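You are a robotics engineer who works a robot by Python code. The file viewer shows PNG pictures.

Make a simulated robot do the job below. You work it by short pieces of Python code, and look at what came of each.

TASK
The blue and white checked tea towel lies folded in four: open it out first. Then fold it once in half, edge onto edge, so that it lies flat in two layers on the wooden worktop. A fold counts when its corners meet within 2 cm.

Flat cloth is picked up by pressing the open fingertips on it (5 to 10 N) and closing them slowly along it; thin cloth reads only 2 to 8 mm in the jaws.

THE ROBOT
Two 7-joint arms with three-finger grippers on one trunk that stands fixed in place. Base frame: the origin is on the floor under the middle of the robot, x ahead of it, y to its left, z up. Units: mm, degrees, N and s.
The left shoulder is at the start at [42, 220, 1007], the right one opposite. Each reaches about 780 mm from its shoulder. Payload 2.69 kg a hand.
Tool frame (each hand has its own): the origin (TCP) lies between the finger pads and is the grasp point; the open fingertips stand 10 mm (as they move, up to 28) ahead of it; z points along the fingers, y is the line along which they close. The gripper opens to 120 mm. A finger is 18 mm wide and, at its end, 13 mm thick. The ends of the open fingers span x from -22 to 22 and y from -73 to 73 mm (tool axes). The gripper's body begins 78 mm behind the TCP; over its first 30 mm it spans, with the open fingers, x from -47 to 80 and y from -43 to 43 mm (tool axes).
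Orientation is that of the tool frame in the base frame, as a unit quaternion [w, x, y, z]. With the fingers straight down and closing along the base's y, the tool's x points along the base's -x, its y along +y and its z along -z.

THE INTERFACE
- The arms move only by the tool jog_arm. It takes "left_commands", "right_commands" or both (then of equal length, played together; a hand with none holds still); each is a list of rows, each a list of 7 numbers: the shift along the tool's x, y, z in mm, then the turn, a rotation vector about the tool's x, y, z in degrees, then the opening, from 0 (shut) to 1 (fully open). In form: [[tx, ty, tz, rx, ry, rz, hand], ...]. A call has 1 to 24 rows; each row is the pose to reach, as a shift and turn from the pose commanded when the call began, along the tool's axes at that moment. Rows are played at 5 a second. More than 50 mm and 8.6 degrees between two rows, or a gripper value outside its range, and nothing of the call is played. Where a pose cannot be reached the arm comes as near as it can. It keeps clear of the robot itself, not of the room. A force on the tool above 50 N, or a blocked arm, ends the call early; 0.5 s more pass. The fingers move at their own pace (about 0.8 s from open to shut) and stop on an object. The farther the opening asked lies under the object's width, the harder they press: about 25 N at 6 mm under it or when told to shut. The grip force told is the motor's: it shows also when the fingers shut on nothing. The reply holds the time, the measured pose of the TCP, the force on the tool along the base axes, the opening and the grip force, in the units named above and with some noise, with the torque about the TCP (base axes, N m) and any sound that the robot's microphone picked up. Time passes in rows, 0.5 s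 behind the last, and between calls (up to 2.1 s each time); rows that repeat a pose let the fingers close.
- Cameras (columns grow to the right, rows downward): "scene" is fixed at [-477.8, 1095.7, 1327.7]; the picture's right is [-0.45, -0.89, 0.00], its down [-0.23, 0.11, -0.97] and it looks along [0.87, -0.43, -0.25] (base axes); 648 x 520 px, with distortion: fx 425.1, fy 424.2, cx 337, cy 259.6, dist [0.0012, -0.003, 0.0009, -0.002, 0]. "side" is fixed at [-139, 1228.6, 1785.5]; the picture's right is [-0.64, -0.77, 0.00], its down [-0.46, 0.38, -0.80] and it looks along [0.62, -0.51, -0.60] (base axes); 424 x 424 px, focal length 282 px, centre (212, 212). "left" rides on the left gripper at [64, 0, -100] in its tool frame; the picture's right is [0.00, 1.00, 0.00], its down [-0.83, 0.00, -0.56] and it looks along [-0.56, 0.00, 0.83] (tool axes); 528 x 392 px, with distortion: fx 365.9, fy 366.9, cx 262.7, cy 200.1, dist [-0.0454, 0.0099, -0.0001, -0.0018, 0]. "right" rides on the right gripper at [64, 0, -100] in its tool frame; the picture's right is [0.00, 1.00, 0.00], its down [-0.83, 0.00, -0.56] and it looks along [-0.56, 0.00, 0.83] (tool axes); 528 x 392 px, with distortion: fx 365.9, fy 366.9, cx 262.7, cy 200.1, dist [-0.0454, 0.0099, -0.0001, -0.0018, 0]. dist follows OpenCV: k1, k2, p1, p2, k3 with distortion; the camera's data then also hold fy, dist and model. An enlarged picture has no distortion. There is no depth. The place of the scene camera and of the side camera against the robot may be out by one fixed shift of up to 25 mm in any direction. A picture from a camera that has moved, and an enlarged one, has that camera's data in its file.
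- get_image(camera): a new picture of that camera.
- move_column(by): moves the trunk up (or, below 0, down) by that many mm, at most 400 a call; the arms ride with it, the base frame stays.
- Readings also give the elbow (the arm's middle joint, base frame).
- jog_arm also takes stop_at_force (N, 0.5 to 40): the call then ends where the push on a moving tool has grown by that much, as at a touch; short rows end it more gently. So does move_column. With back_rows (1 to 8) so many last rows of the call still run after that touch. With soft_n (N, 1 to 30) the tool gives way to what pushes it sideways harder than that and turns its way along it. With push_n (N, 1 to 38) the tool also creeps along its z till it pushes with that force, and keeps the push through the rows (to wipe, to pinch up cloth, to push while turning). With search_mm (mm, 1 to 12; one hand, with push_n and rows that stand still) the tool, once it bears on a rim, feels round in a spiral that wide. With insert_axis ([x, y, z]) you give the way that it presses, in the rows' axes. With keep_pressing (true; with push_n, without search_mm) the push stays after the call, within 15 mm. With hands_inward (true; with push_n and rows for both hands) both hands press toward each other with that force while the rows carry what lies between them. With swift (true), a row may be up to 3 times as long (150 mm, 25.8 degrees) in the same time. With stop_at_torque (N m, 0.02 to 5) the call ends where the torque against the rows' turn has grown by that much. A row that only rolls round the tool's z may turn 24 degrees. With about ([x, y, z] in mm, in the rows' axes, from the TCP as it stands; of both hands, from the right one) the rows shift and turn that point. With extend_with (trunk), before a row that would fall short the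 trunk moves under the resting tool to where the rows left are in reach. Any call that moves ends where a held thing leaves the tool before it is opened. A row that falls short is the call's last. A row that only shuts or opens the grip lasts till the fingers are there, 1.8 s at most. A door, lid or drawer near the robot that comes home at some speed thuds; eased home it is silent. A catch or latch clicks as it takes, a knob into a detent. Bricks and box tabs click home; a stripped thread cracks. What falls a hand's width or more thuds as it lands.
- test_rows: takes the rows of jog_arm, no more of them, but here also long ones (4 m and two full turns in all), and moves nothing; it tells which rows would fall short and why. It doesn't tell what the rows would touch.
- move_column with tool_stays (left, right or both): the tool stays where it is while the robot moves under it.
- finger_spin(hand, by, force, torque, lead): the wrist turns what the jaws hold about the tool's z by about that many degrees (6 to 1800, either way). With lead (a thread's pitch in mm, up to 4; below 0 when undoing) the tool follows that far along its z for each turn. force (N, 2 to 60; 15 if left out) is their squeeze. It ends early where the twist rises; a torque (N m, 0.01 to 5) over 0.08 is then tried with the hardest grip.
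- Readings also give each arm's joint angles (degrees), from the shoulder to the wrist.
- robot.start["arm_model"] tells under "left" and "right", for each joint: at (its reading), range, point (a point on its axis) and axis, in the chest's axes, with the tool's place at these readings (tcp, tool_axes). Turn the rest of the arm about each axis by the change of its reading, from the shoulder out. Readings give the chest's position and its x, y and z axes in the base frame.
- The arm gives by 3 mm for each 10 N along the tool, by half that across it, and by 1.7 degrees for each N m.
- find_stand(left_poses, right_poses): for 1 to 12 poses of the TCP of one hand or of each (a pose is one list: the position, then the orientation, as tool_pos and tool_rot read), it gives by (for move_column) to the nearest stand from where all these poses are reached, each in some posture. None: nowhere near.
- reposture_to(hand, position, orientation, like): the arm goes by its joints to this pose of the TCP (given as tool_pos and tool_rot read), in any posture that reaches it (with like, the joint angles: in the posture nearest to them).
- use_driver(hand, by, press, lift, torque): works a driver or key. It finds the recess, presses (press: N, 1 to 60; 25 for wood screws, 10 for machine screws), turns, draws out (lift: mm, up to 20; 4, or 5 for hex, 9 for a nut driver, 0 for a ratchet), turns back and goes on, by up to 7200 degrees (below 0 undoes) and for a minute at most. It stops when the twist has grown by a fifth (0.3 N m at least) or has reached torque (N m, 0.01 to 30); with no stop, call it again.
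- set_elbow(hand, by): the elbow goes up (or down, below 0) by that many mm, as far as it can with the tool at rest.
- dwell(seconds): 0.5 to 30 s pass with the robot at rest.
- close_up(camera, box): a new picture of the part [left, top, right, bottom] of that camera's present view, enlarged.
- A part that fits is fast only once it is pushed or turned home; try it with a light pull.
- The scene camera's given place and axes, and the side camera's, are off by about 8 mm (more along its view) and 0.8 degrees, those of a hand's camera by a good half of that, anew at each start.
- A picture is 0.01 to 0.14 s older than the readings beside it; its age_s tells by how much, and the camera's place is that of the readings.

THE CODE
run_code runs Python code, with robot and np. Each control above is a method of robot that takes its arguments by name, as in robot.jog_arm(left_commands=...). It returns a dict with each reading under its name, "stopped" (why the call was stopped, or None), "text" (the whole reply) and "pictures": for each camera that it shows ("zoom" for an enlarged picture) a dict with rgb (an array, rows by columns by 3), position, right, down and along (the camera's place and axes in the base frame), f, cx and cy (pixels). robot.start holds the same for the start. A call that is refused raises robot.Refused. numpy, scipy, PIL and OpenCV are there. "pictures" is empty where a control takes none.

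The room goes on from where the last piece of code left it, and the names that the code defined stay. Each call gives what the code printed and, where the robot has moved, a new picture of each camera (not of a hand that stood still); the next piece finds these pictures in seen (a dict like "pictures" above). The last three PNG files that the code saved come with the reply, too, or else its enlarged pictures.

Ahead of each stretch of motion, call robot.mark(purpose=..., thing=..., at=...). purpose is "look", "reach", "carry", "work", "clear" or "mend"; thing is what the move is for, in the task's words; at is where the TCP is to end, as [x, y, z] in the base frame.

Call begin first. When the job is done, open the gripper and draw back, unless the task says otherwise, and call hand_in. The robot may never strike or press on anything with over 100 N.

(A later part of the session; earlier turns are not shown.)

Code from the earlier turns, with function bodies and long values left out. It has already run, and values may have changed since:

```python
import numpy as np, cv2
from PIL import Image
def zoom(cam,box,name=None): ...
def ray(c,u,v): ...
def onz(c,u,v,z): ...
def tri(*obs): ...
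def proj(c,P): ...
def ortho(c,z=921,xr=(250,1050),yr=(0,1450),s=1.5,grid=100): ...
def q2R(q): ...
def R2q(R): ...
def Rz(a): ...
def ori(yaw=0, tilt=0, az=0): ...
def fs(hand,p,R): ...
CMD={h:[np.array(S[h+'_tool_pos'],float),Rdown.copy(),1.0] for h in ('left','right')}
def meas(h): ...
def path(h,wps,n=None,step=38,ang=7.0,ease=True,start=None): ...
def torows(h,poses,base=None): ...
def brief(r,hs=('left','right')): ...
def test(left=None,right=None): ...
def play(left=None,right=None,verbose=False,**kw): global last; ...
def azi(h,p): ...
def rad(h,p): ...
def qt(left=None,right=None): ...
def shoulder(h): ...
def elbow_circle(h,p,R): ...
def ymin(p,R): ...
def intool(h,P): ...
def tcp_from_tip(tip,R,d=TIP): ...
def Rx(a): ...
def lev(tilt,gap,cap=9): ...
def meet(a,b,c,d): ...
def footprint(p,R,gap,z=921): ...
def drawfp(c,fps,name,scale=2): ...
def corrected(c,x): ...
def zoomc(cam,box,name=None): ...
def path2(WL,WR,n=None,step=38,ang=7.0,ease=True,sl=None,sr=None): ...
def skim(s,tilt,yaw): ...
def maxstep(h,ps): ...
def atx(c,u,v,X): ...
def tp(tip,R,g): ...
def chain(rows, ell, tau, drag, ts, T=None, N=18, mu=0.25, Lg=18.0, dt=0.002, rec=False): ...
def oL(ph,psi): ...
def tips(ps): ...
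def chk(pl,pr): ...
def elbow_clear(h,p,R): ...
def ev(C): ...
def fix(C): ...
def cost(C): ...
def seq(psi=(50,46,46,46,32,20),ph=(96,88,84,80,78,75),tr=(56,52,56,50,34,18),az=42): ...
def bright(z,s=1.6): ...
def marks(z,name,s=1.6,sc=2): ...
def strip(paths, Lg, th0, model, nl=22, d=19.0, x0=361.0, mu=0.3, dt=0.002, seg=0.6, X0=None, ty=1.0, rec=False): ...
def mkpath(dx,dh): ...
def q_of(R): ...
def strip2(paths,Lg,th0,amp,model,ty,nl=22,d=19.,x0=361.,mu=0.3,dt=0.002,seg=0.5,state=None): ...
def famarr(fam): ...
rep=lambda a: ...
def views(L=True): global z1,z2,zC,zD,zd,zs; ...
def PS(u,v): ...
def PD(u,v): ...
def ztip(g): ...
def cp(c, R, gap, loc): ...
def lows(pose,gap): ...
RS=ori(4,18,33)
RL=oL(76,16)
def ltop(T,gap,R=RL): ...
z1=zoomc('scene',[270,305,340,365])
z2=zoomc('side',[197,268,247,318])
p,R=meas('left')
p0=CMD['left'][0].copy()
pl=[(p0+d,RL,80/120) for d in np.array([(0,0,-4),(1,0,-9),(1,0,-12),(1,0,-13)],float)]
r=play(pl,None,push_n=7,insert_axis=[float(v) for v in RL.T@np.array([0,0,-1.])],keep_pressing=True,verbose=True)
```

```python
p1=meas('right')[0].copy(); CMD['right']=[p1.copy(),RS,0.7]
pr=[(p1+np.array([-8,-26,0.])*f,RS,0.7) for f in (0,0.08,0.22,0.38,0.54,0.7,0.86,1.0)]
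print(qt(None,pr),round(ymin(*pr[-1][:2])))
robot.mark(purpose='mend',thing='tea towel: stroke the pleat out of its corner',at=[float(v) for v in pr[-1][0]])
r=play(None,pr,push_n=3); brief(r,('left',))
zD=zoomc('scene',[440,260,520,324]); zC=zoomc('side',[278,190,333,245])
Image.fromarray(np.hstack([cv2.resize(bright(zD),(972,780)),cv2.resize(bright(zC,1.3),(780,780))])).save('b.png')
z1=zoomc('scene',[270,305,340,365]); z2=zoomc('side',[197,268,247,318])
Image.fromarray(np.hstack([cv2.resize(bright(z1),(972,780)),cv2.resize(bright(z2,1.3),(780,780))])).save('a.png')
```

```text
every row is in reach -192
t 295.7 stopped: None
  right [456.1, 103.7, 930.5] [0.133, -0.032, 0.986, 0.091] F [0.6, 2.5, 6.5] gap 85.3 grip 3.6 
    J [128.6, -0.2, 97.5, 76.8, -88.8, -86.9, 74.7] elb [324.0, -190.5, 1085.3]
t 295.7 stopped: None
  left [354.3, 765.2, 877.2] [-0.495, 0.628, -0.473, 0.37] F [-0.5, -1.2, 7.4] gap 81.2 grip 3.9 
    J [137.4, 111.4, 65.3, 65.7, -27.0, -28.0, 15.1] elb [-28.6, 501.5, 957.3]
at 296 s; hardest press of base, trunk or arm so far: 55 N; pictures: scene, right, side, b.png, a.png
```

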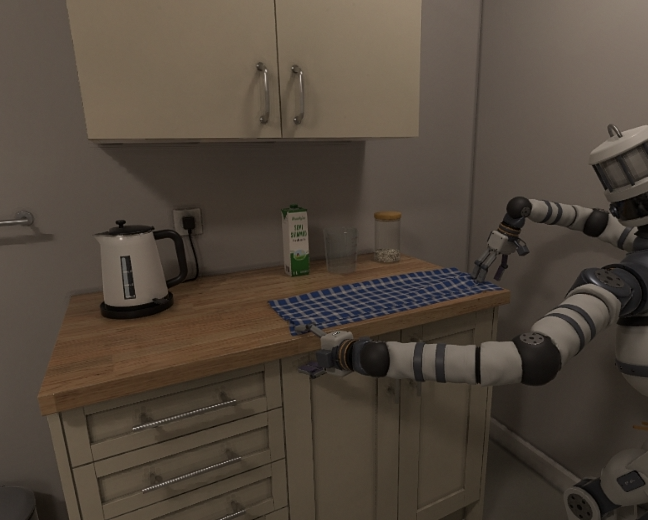

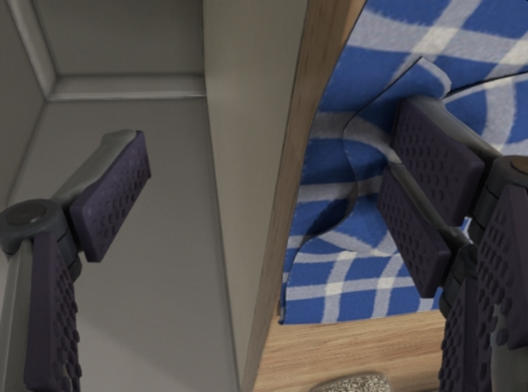

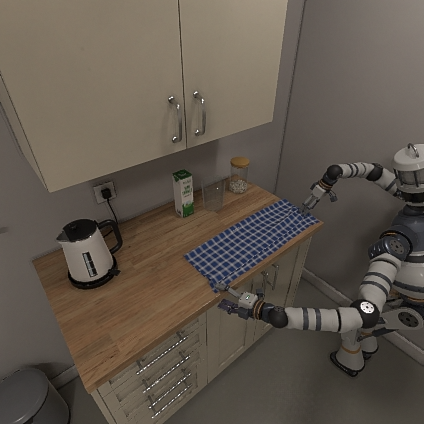

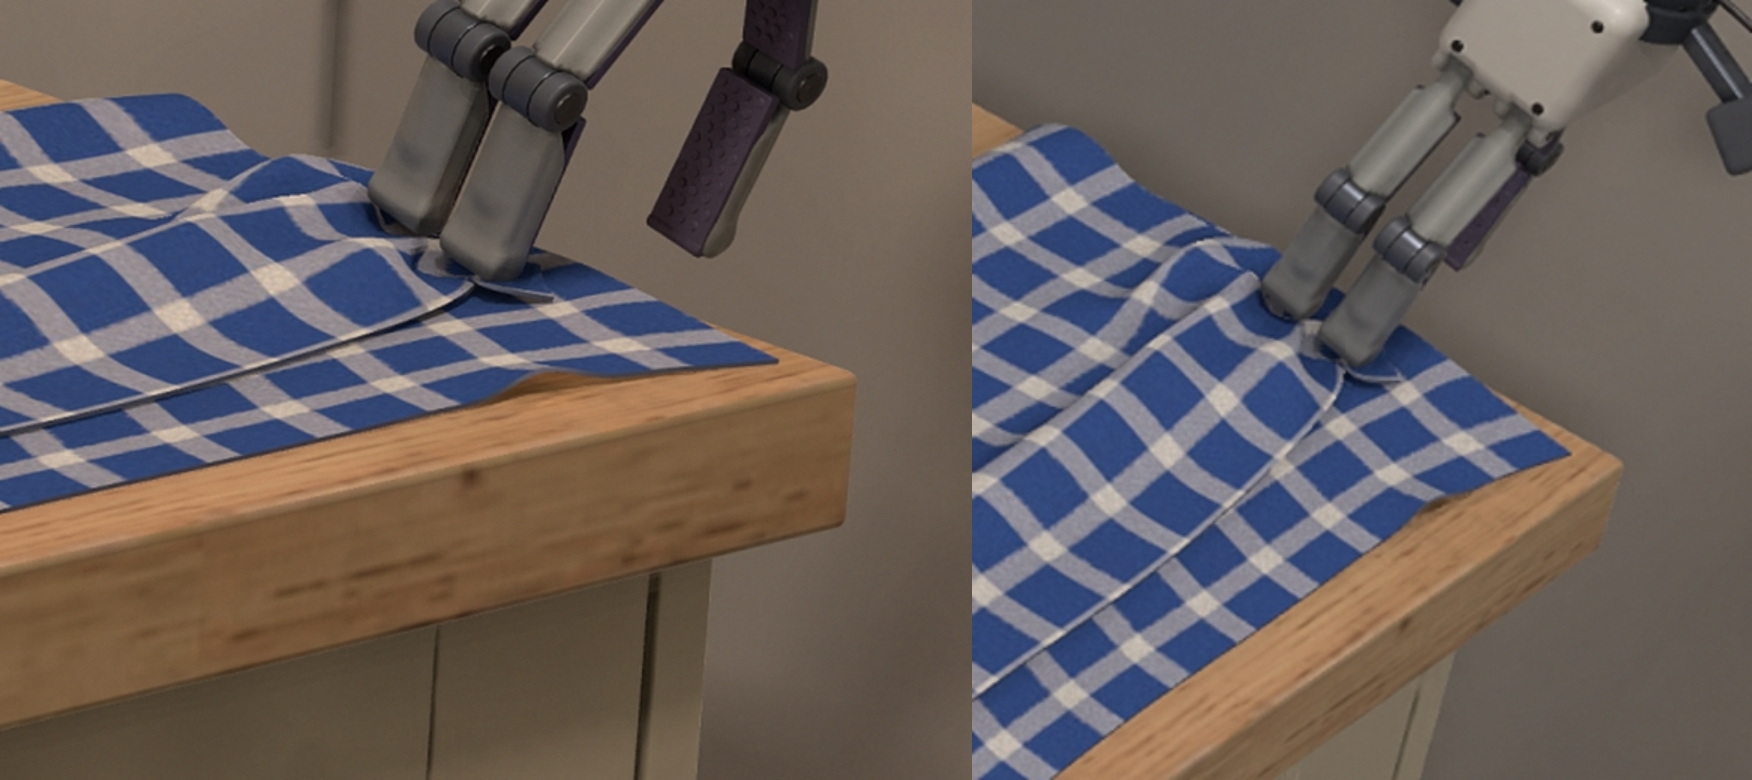

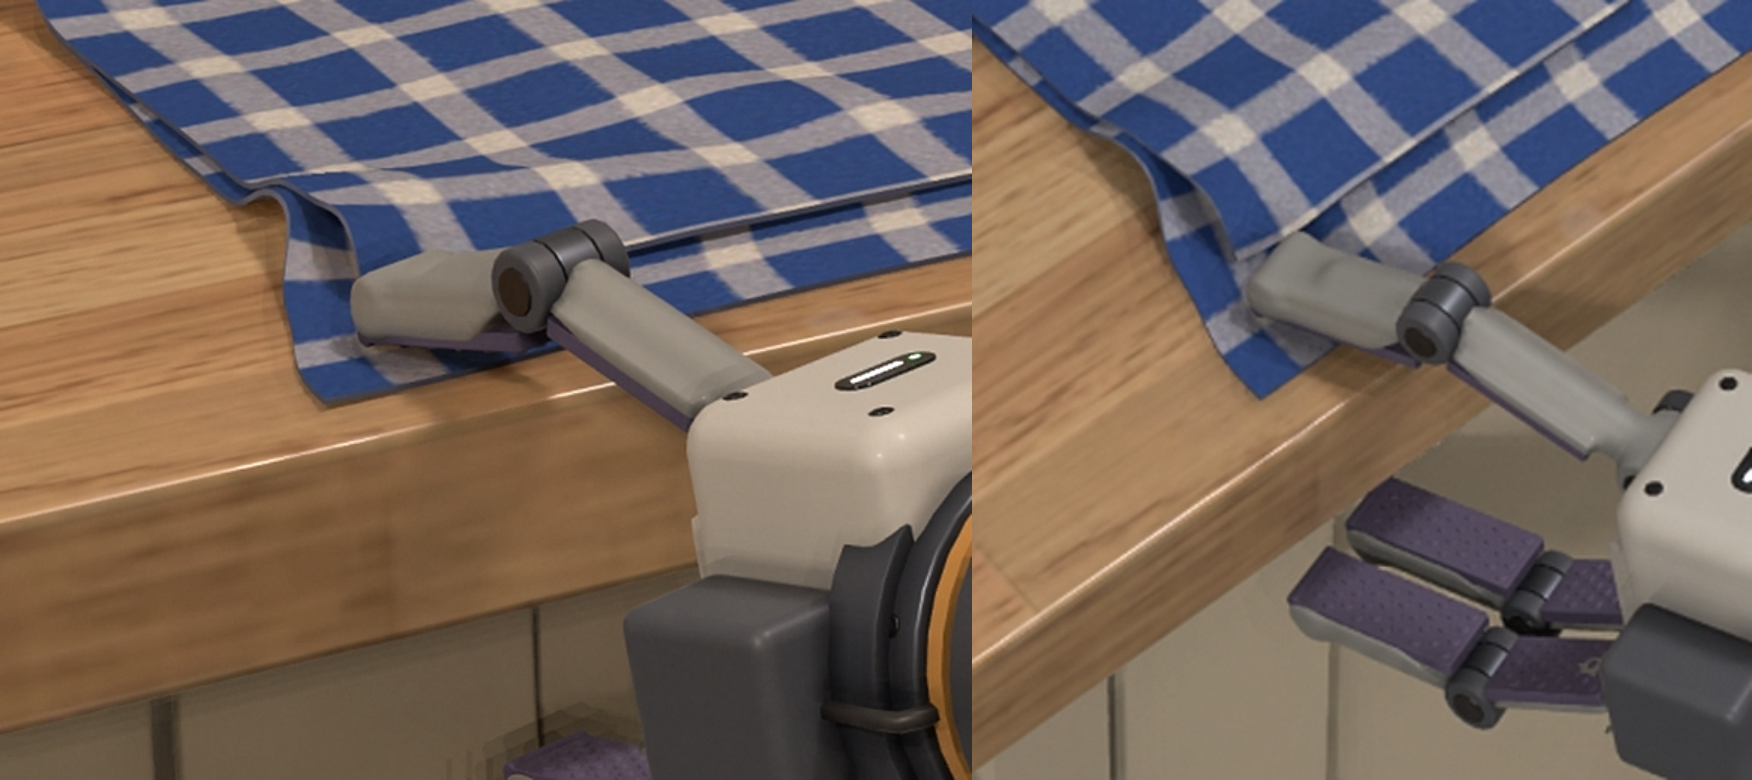

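```python
p1=meas('right')[0].copy(); CMD['right']=[p1.copy(),RS,0.7]
d=np.array([(0,0,0.3),(0,-.5,0.6),(0,-1,0.9),(0,-1.5,1.2),(0,-2,1.5),(0,-2,1.5)],float)
pr=[(p1+x,RS,0.7) for x in d]
r=play(None,pr); brief(r,('left',))
zD=zoomc('scene',[440,260,520,324]); zC=zoomc('side',[278,190,333,245])
Image.fromarray(np.hstack([cv2.resize(bright(zD),(972,780)),cv2.resize(bright(zC,1.3),(780,780))])).save('b.png')
```

```text
t 297.2 stopped: None
  right [455.7, 100.7, 931.8] [0.131, -0.033, 0.987, 0.087] F [-0.3, 1.4, 2.4] gap 84.6 grip 1.7 
    J [128.9, 0.1, 97.4, 77.0, -88.5, -87.3, 74.6] elb [322.4, -191.5, 1085.3]
t 297.2 stopped: None
  left [354.3, 765.2, 877.3] [-0.495, 0.629, -0.472, 0.369] F [-0.3, -1.2, 6.6] gap 81.2 grip 3.3 
    J [137.4, 111.5, 65.3, 65.8, -27.1, -28.0, 15.1] elb [-26.0, 500.7, 957.4]
at 297 s; hardest press of base, trunk or arm so far: 55 N; pictures: scene, side, b.png
```

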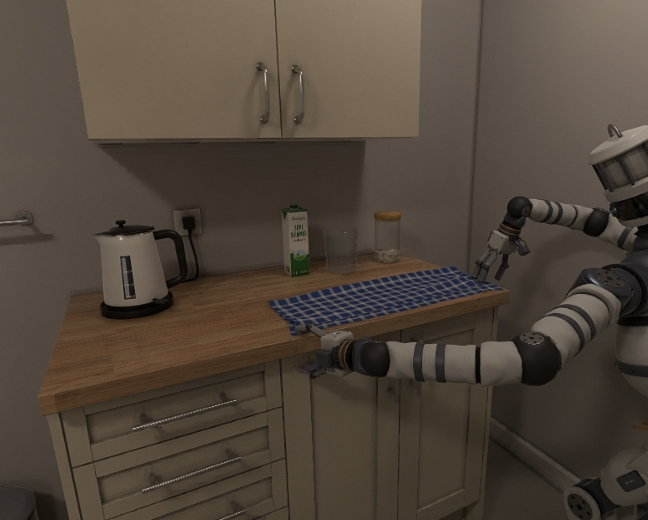

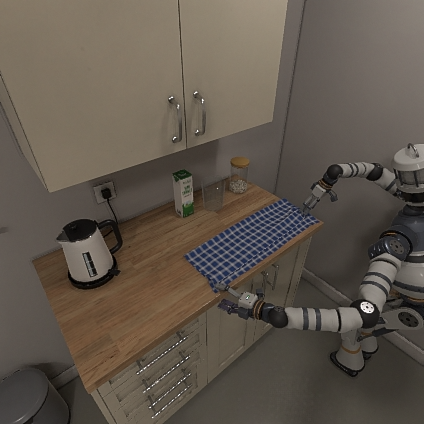

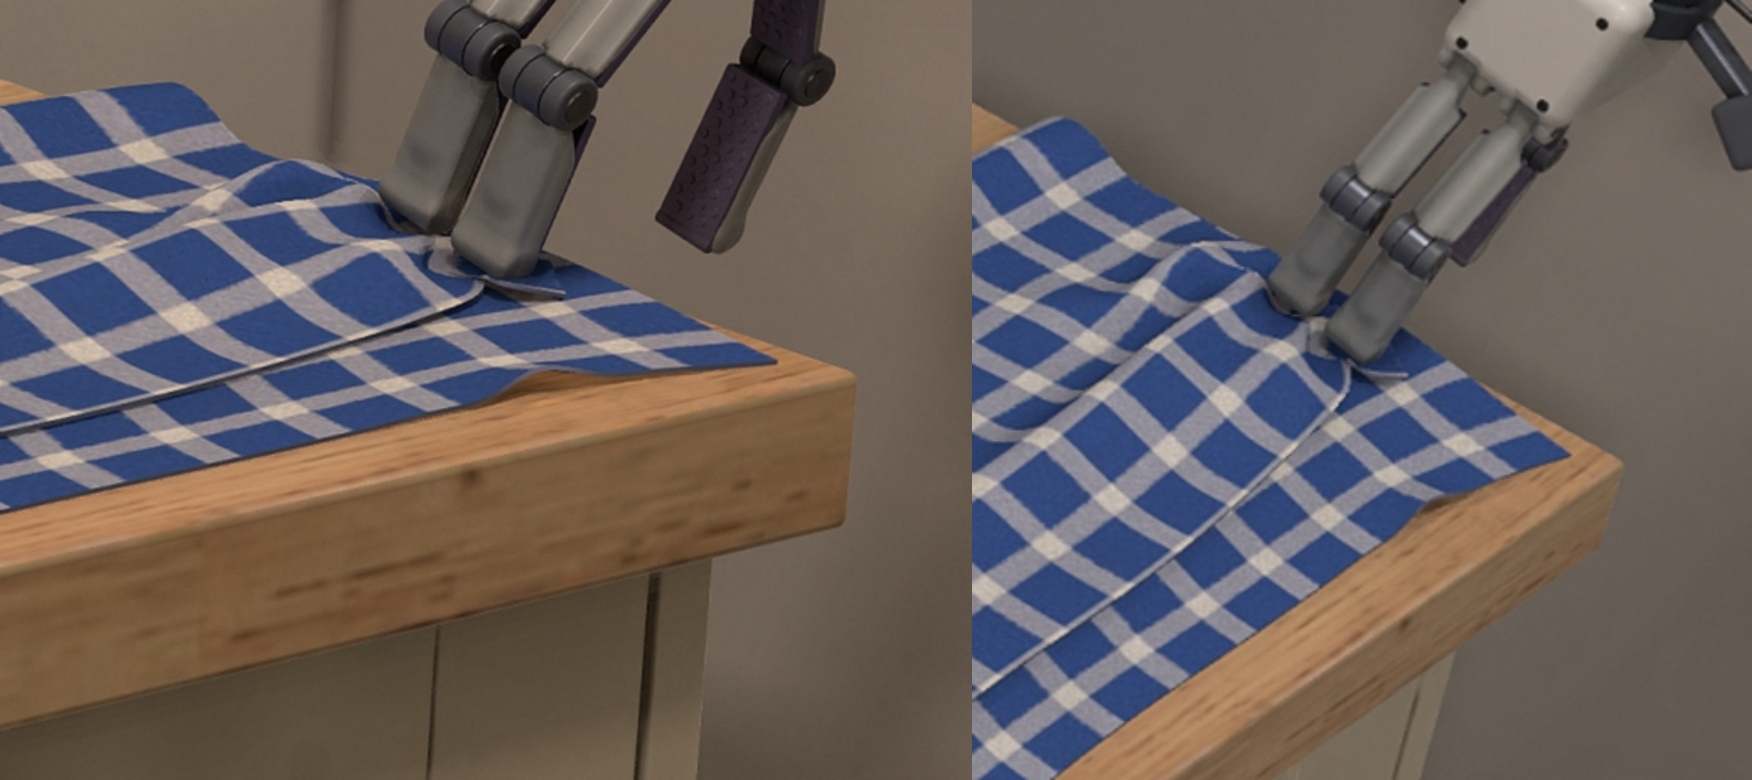

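```python
p1=CMD['right'][0].copy()
d=np.array([(0,0,0.3),(0,-.3,0.6),(0,-.6,0.9),(0,-1,1.2),(0,-1,1.2)],float)
pr=[(p1+x,RS,0.7) for x in d]
r=play(None,pr); brief(r,('left',))
zD=zoomc('scene',[440,260,520,324]); zC=zoomc('side',[278,190,333,245])
Image.fromarray(np.hstack([cv2.resize(bright(zD),(972,780)),cv2.resize(bright(zC,1.3),(780,780))])).save('b.png')
Image.fromarray(robot.get_image(camera='right')['pictures']['right']['rgb']).save('a.png')
```

```text
t 298.2 stopped: None
  right [455.7, 99.6, 931.9] [0.133, -0.034, 0.987, 0.086] F [-0.8, 0.9, 1.8] gap 84.6 grip 1.1 
    J [129.0, 0.1, 97.3, 77.0, -88.4, -87.4, 74.4] elb [323.1, -194.0, 1085.6]
t 298.2 stopped: None
  left [354.3, 765.2, 877.2] [-0.495, 0.629, -0.472, 0.369] F [-0.8, -1.2, 5.8] gap 81.2 grip 3.3 
    J [137.4, 111.5, 65.3, 65.8, -27.1, -28.0, 15.2] elb [-26.4, 502.8, 955.8]
at 298 s; hardest press of base, trunk or arm so far: 55 N; pictures: scene, side, b.png, a.png
```

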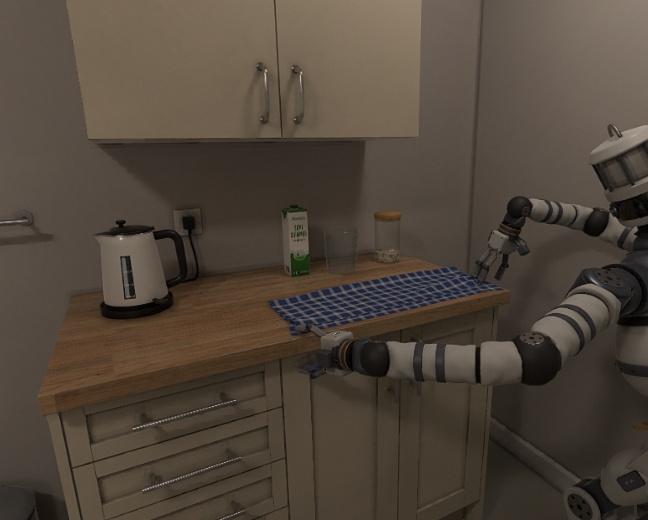

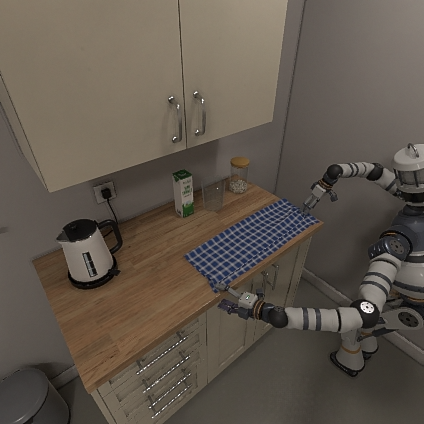

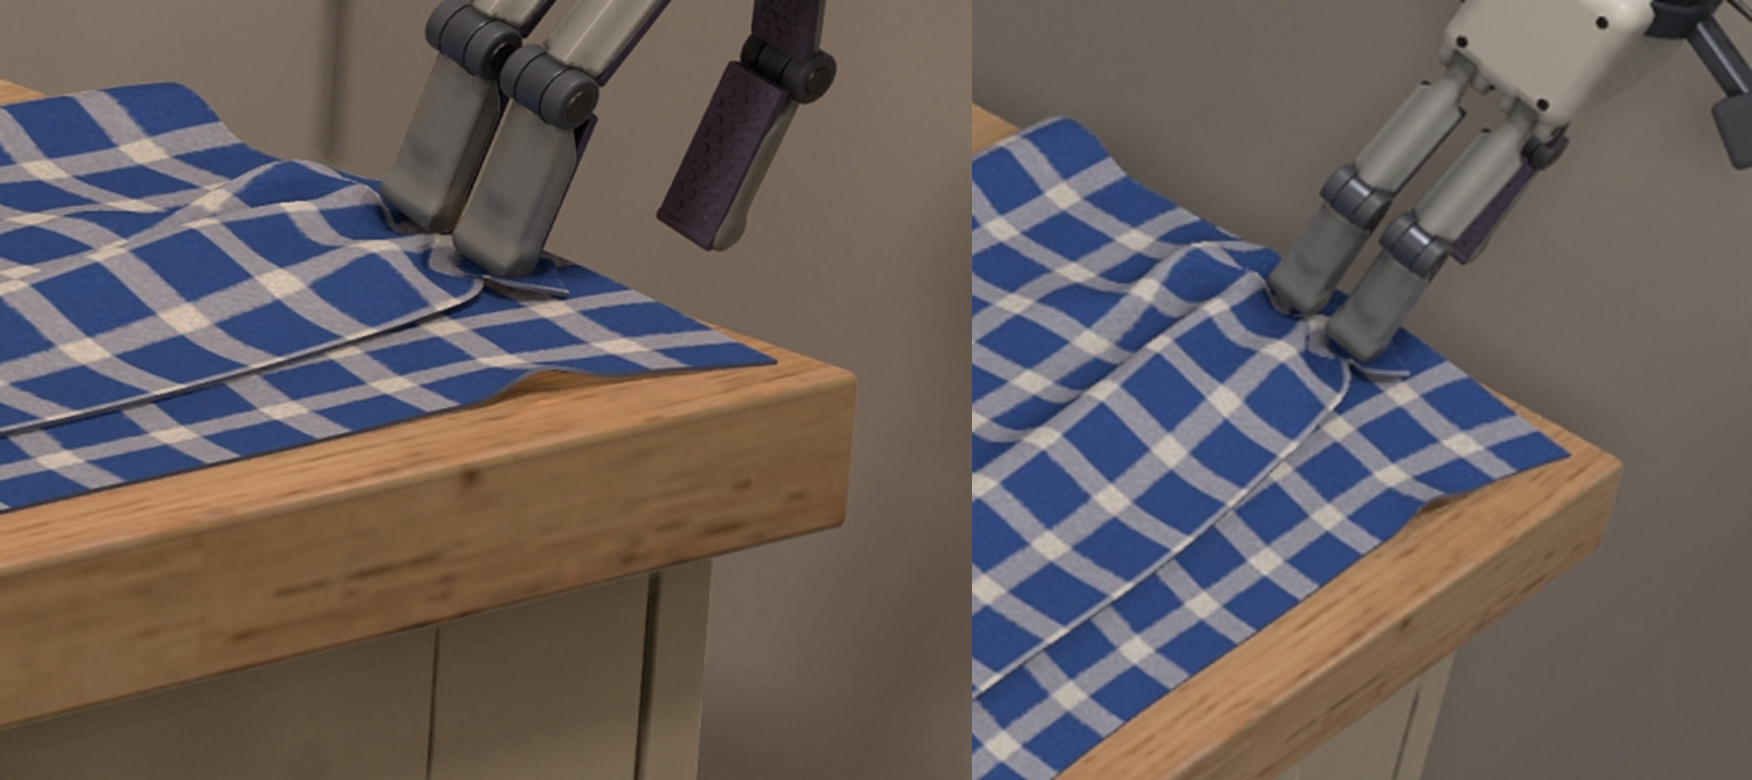

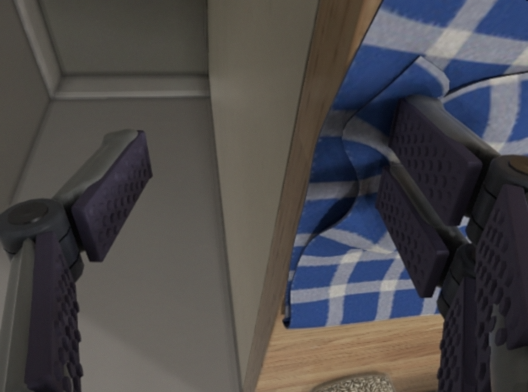

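```python
p1=CMD['right'][0].copy()
pr=[(p1+np.array([-6,-15,0.])*f,RS,0.7) for f in (0.08,0.22,0.38,0.54,0.7,0.86,1.0)]
print(qt(None,pr),round(ymin(*pr[-1][:2])))
r=play(None,pr); brief(r,('left',))
zD=zoomc('scene',[440,260,520,324]); zC=zoomc('side',[278,190,333,245])
Image.fromarray(np.hstack([cv2.resize(bright(zD),(972,780)),cv2.resize(bright(zC,1.3),(780,780))])).save('b.png')
```

```text
every row is in reach -208
t 300.0 stopped: None
  right [449.7, 82.9, 932.3] [0.134, -0.033, 0.987, 0.085] F [0.1, 1.3, 2.1] gap 83.9 grip 1.1 
    J [129.3, 3.6, 97.1, 82.1, -87.8, -87.3, 76.1] elb [324.0, -208.4, 1088.4]
t 300.0 stopped: None
  left [354.3, 765.2, 877.2] [-0.495, 0.629, -0.472, 0.369] F [0.4, -1.1, 5.5] gap 81.2 grip 3.4 
    J [137.4, 111.5, 65.3, 65.8, -27.1, -28.0, 15.1] elb [-26.4, 502.8, 955.8]
at 300 s; hardest press of base, trunk or arm so far: 55 N; pictures: scene, right, side, b.png
```

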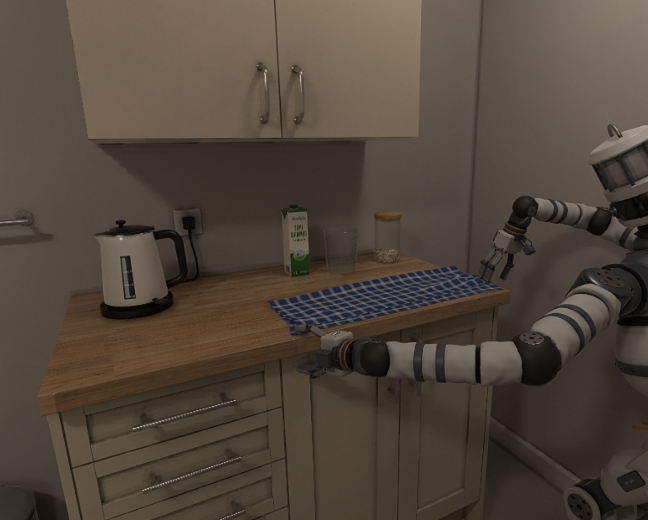

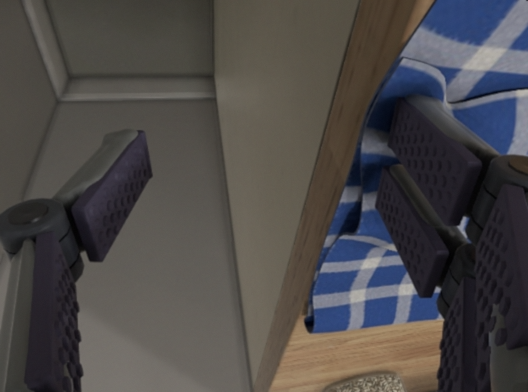

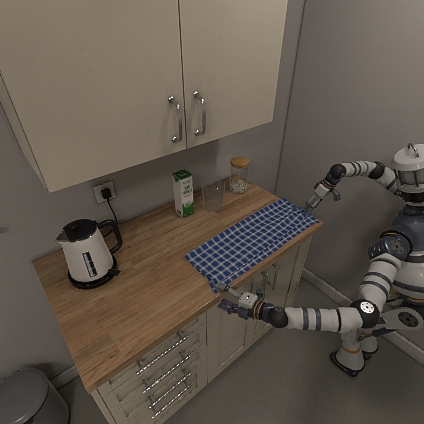

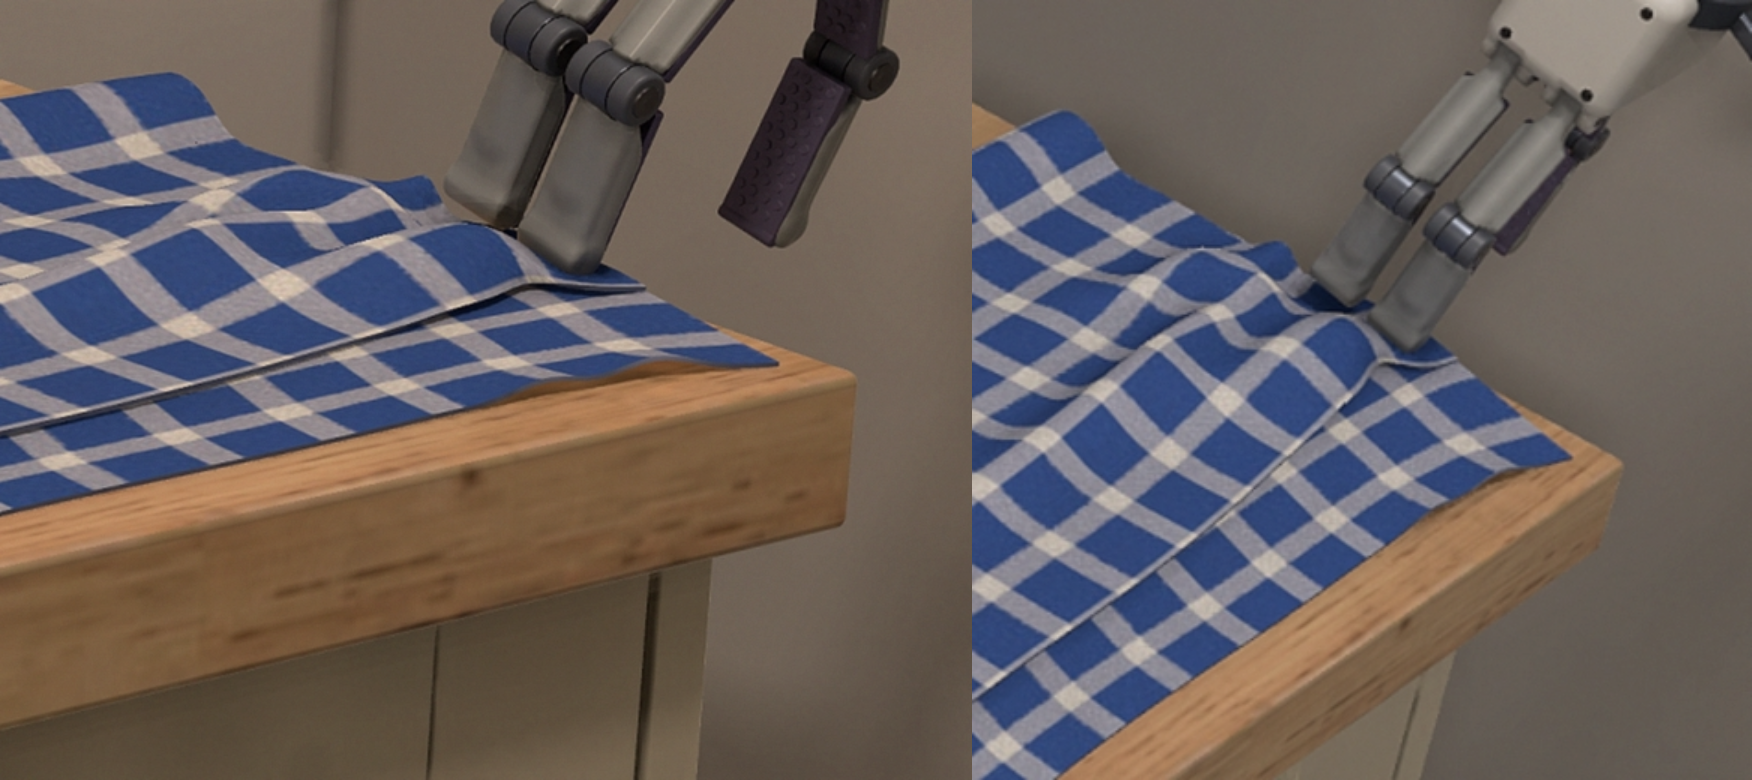

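```python
p1=CMD['right'][0].copy()
pr=[(p1+np.array([-15,1,0.])*f,RS,0.7) for f in (0.1,0.3,0.55,0.8,1.0)]+[(p1+[-15,2,6],RS,0.7),(p1+[-17,8,20],RS,0.7),(p1+[-24,24,36],ori(4,16,32),0.7),(p1+[-34,42,46],ori(5,13,30),0.6)]
print(qt(None,pr),[round(ymin(p,R)) for p,R,g in pr])
r=play(None,pr); brief(r,('left',))
```

```text
every row is in reach [-208, -209, -210, -211, -211, -210, -202, -178, -149]
t 302.5 stopped: None
  right [415.0, 125.5, 977.2] [0.101, -0.042, 0.992, 0.056] F [0.2, -0.7, -0.5] gap 71.4 grip 0.0 
    J [136.6, -8.5, 99.8, 67.2, -80.3, -95.3, 73.7] elb [302.7, -148.1, 1117.2]
t 302.5 stopped: None
  left [354.2, 765.3, 877.2] [-0.495, 0.629, -0.472, 0.369] F [-0.5, -1.3, 6.1] gap 81.2 grip 3.6 
    J [137.1, 111.5, 65.8, 65.9, -27.2, -28.0, 15.4] elb [-25.7, 500.6, 956.8]
at 303 s; hardest press of base, trunk or arm so far: 55 N; pictures: scene, right, side
```

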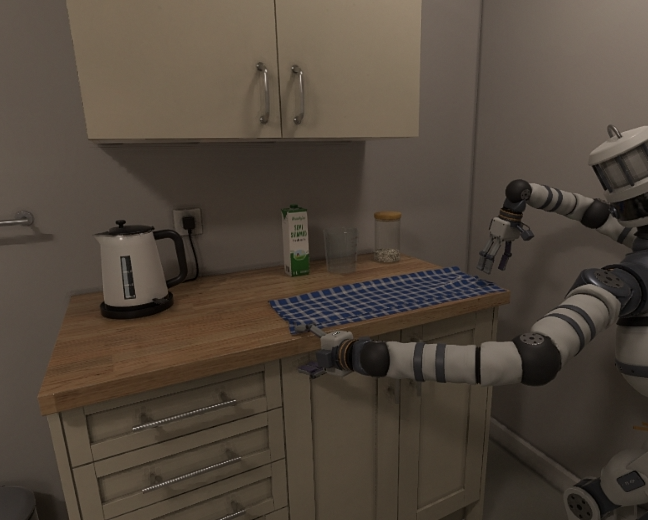

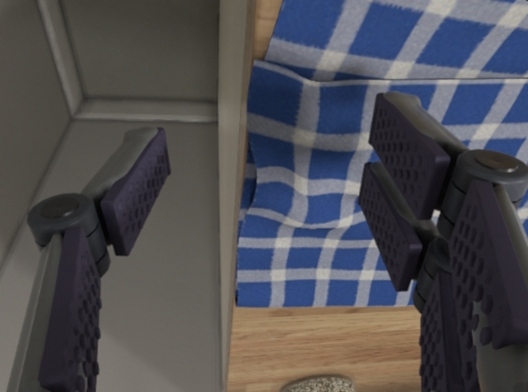

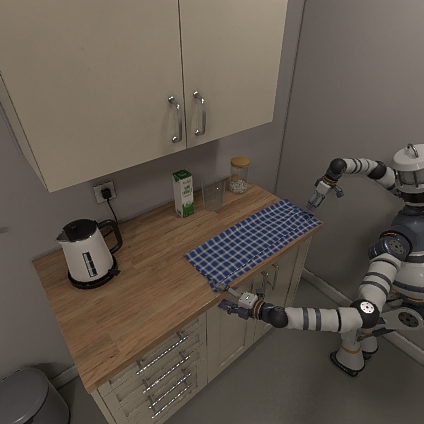

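```python
views()
```

```text
at 303 s; hardest press of base, trunk or arm so far: 55 N; pictures: a.png, b.png, c.png
```

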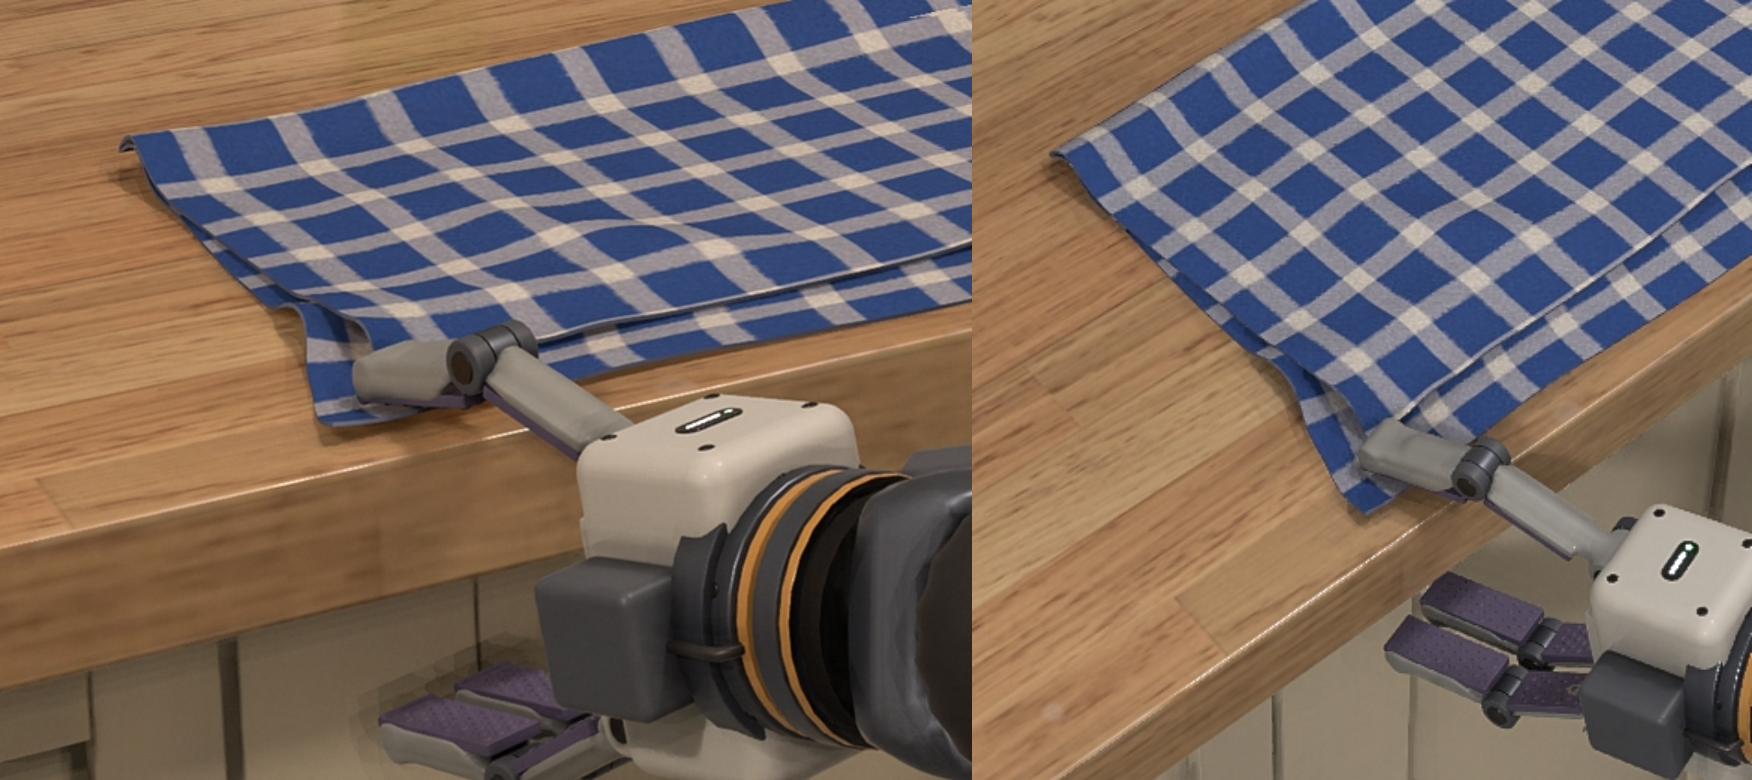

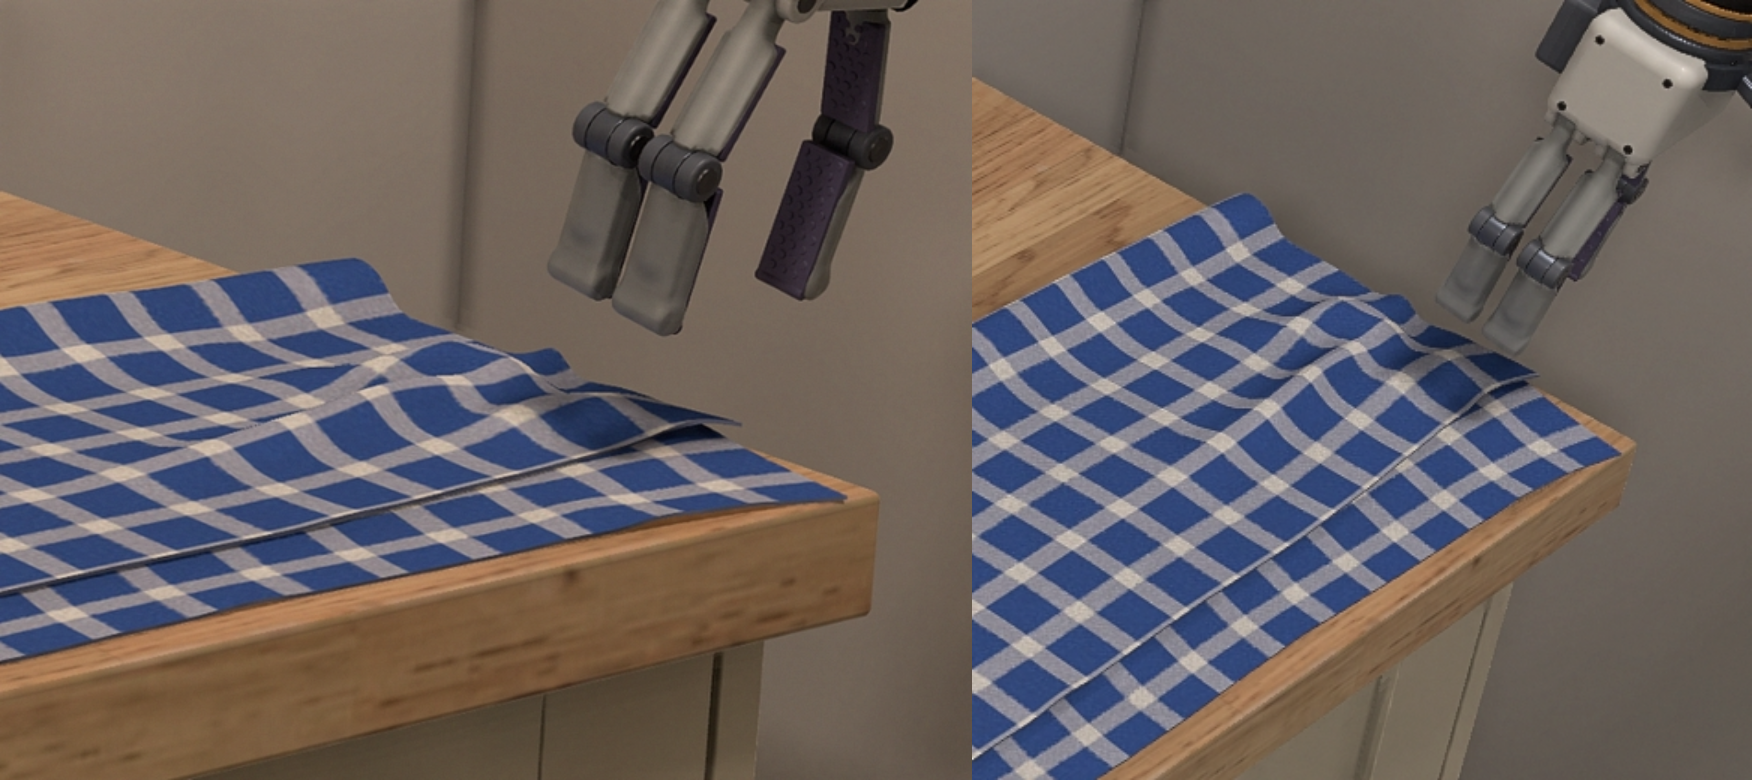

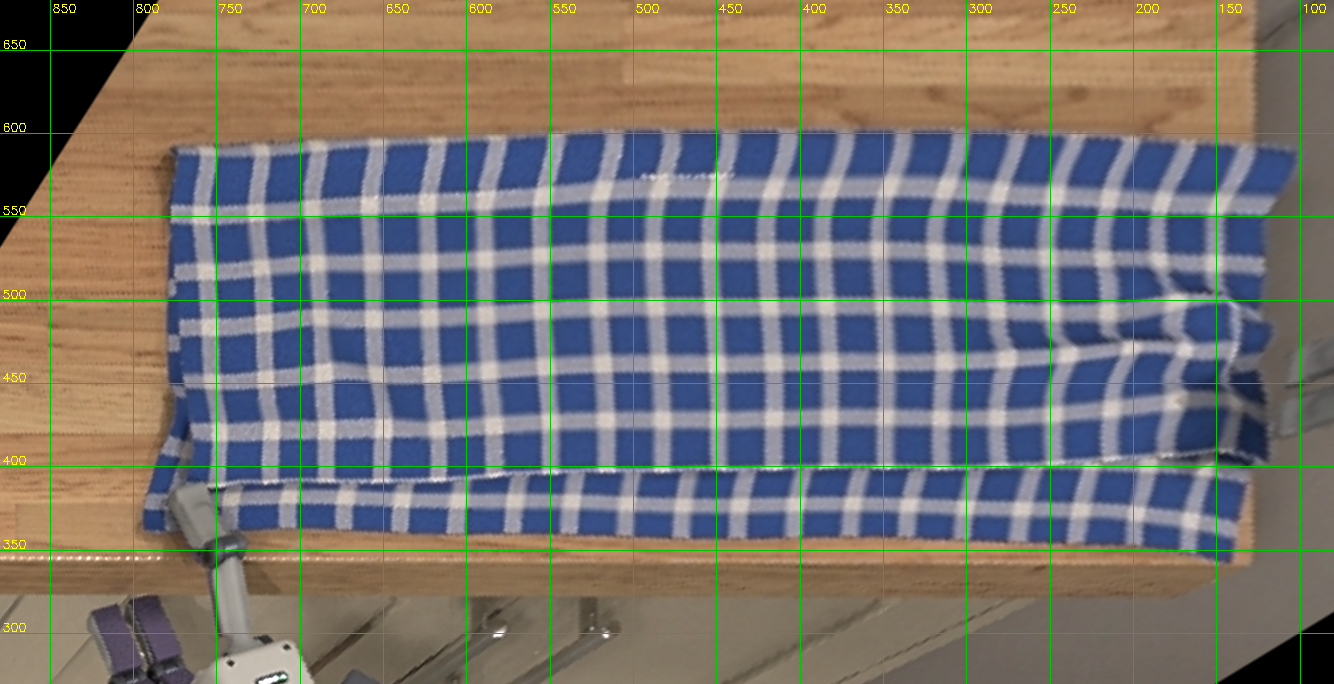

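```python
print('hem corner',tri((zD,*PS(846,500)),(zC,*PD(1622,453))))
for tip in ((365,171,913),):
    for t,az,yaw in ((3,0,0),(4,0,0),(5,0,0),(6,0,0),(7,0,0),(3,8,8),(4,8,8),(5,8,8),(4,15,8),(3,15,5),(4,15,15)):
        R=ori(yaw,t,az); a=tp(np.array(tip)+[0,0,22],R,0.33); b=tp(tip,R,0.33)
        print(tip,t,az,yaw,round(ymin(*b[:2])),qt(None,[a,b])[:140])
```

```text
hem corner (array([341.2, 141.7, 921.7]), [0.7, 0.7])
(365, 171, 913) 3 0 0 -85 right hand would fall short: row 1, 2 (row 1: the arm would meet the robot's body; short by 13.0 mm and 2.0 degrees; the last pose is in rea
(365, 171, 913) 4 0 0 -86 right hand would fall short: row 1, 2 (row 1: the arm would meet the robot's body; short by 12.0 mm and 2.0 degrees; the last pose is in rea
(365, 171, 913) 5 0 0 -88 every row is in reach
(365, 171, 913) 6 0 0 -89 every row is in reach
(365, 171, 913) 7 0 0 -90 every row is in reach
(365, 171, 913) 3 8 8 -87 right hand would fall short: row 2 (row 2: the arm would meet the robot's body; short by 11.0 mm and 0.0 degrees; the last pose is in reach 
(365, 171, 913) 4 8 8 -89 every row is in reach
(365, 171, 913) 5 8 8 -91 every row is in reach
(365, 171, 913) 4 15 8 -91 every row is in reach
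(365, 171, 913) 3 15 5 -89 every row is in reach
(365, 171, 913) 4 15 15 -91 every row is in reach
at 303 s; hardest press of base, trunk or arm so far: 55 N; pictures: scene, side
```

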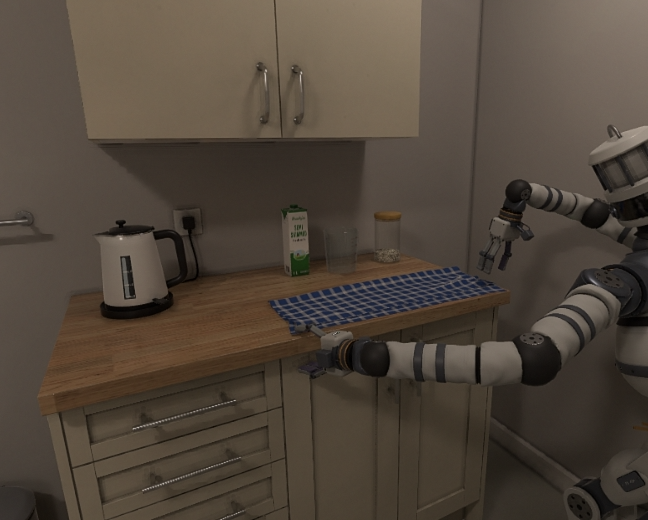

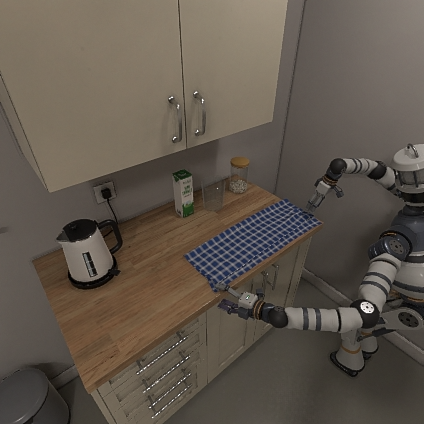

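```python
RP=ori(3,5,5)
pr=path('right',[tp((385,160,960),ori(4,8,15),0.42),tp((365,171,936),RP,40/120)],n=7)
p0=meas('left')[0].copy(); CMD['left']=[p0.copy(),RL,80/120]
pl=[(p0+d,RL,80/120) for d in np.array([(0,0,2),(0,0,5),(3,1,8),(8,2,8),(12,3,7),(12,3,5),(12,3,4)],float)]
print(qt(pl,pr),min(ymin(p,R) for p,R,g in pr),maxstep('right',pr))
robot.mark(purpose='reach',thing="tea towel: the hem's two corners",at=[float(v) for v in pr[-1][0]])
r=play(pl,pr)
p1=CMD['left'][0].copy()
pl=[(p1+[0,0,-2]+np.array([-39,0,0.])*f,RL,80/120) for f in (0,0,0,0.06,0.2,0.38,0.56,0.74,0.9,1.0)]
robot.mark(purpose='work',thing="tea towel: slide the hem's left corner over the edge",at=[float(v) for v in pl[-1][0]])
r=play(pl,None,push_n=4,insert_axis=[float(v) for v in RL.T@np.array([0,0,-1.])])
z1=zoomc('scene',[270,305,340,365]); z2=zoomc('side',[197,268,247,318])
Image.fromarray(np.hstack([cv2.resize(bright(z1),(972,780)),cv2.resize(bright(z2,1.3),(780,780))])).save('a.png')
```

```text
every row is in reach -142.26170691046923 (np.float64(15.2), np.float64(1.9))
t 305.1 stopped: None
  left [365.8, 769.3, 879.3] [-0.493, 0.631, -0.473, 0.368] F [0.3, -0.3, 3.4] gap 80.3 grip 1.3 
    J [138.3, 108.6, 63.3, 62.7, -25.7, -28.2, 14.8] elb [-13.6, 500.4, 965.4]
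  right [362.3, 168.3, 962.4] [0.043, -0.025, 0.999, 0.004] F [0.3, -0.8, 0.7] gap 44.8 grip 0.1 
    J [146.1, -21.2, 85.9, 56.0, -59.8, -92.6, 74.3] elb [264.6, -91.4, 1143.8]
t 307.7 stopped: None
  left [327.9, 768.6, 879.4] [-0.492, 0.63, -0.474, 0.368] F [1.2, 0.6, 4.1] gap 80.3 grip 1.5 
    J [134.6, 114.5, 68.8, 66.4, -27.7, -30.9, 14.9] elb [-43.8, 496.6, 955.5]
at 308 s; hardest press of base, trunk or arm so far: 55 N; pictures: scene, right, left, side, a.png
```

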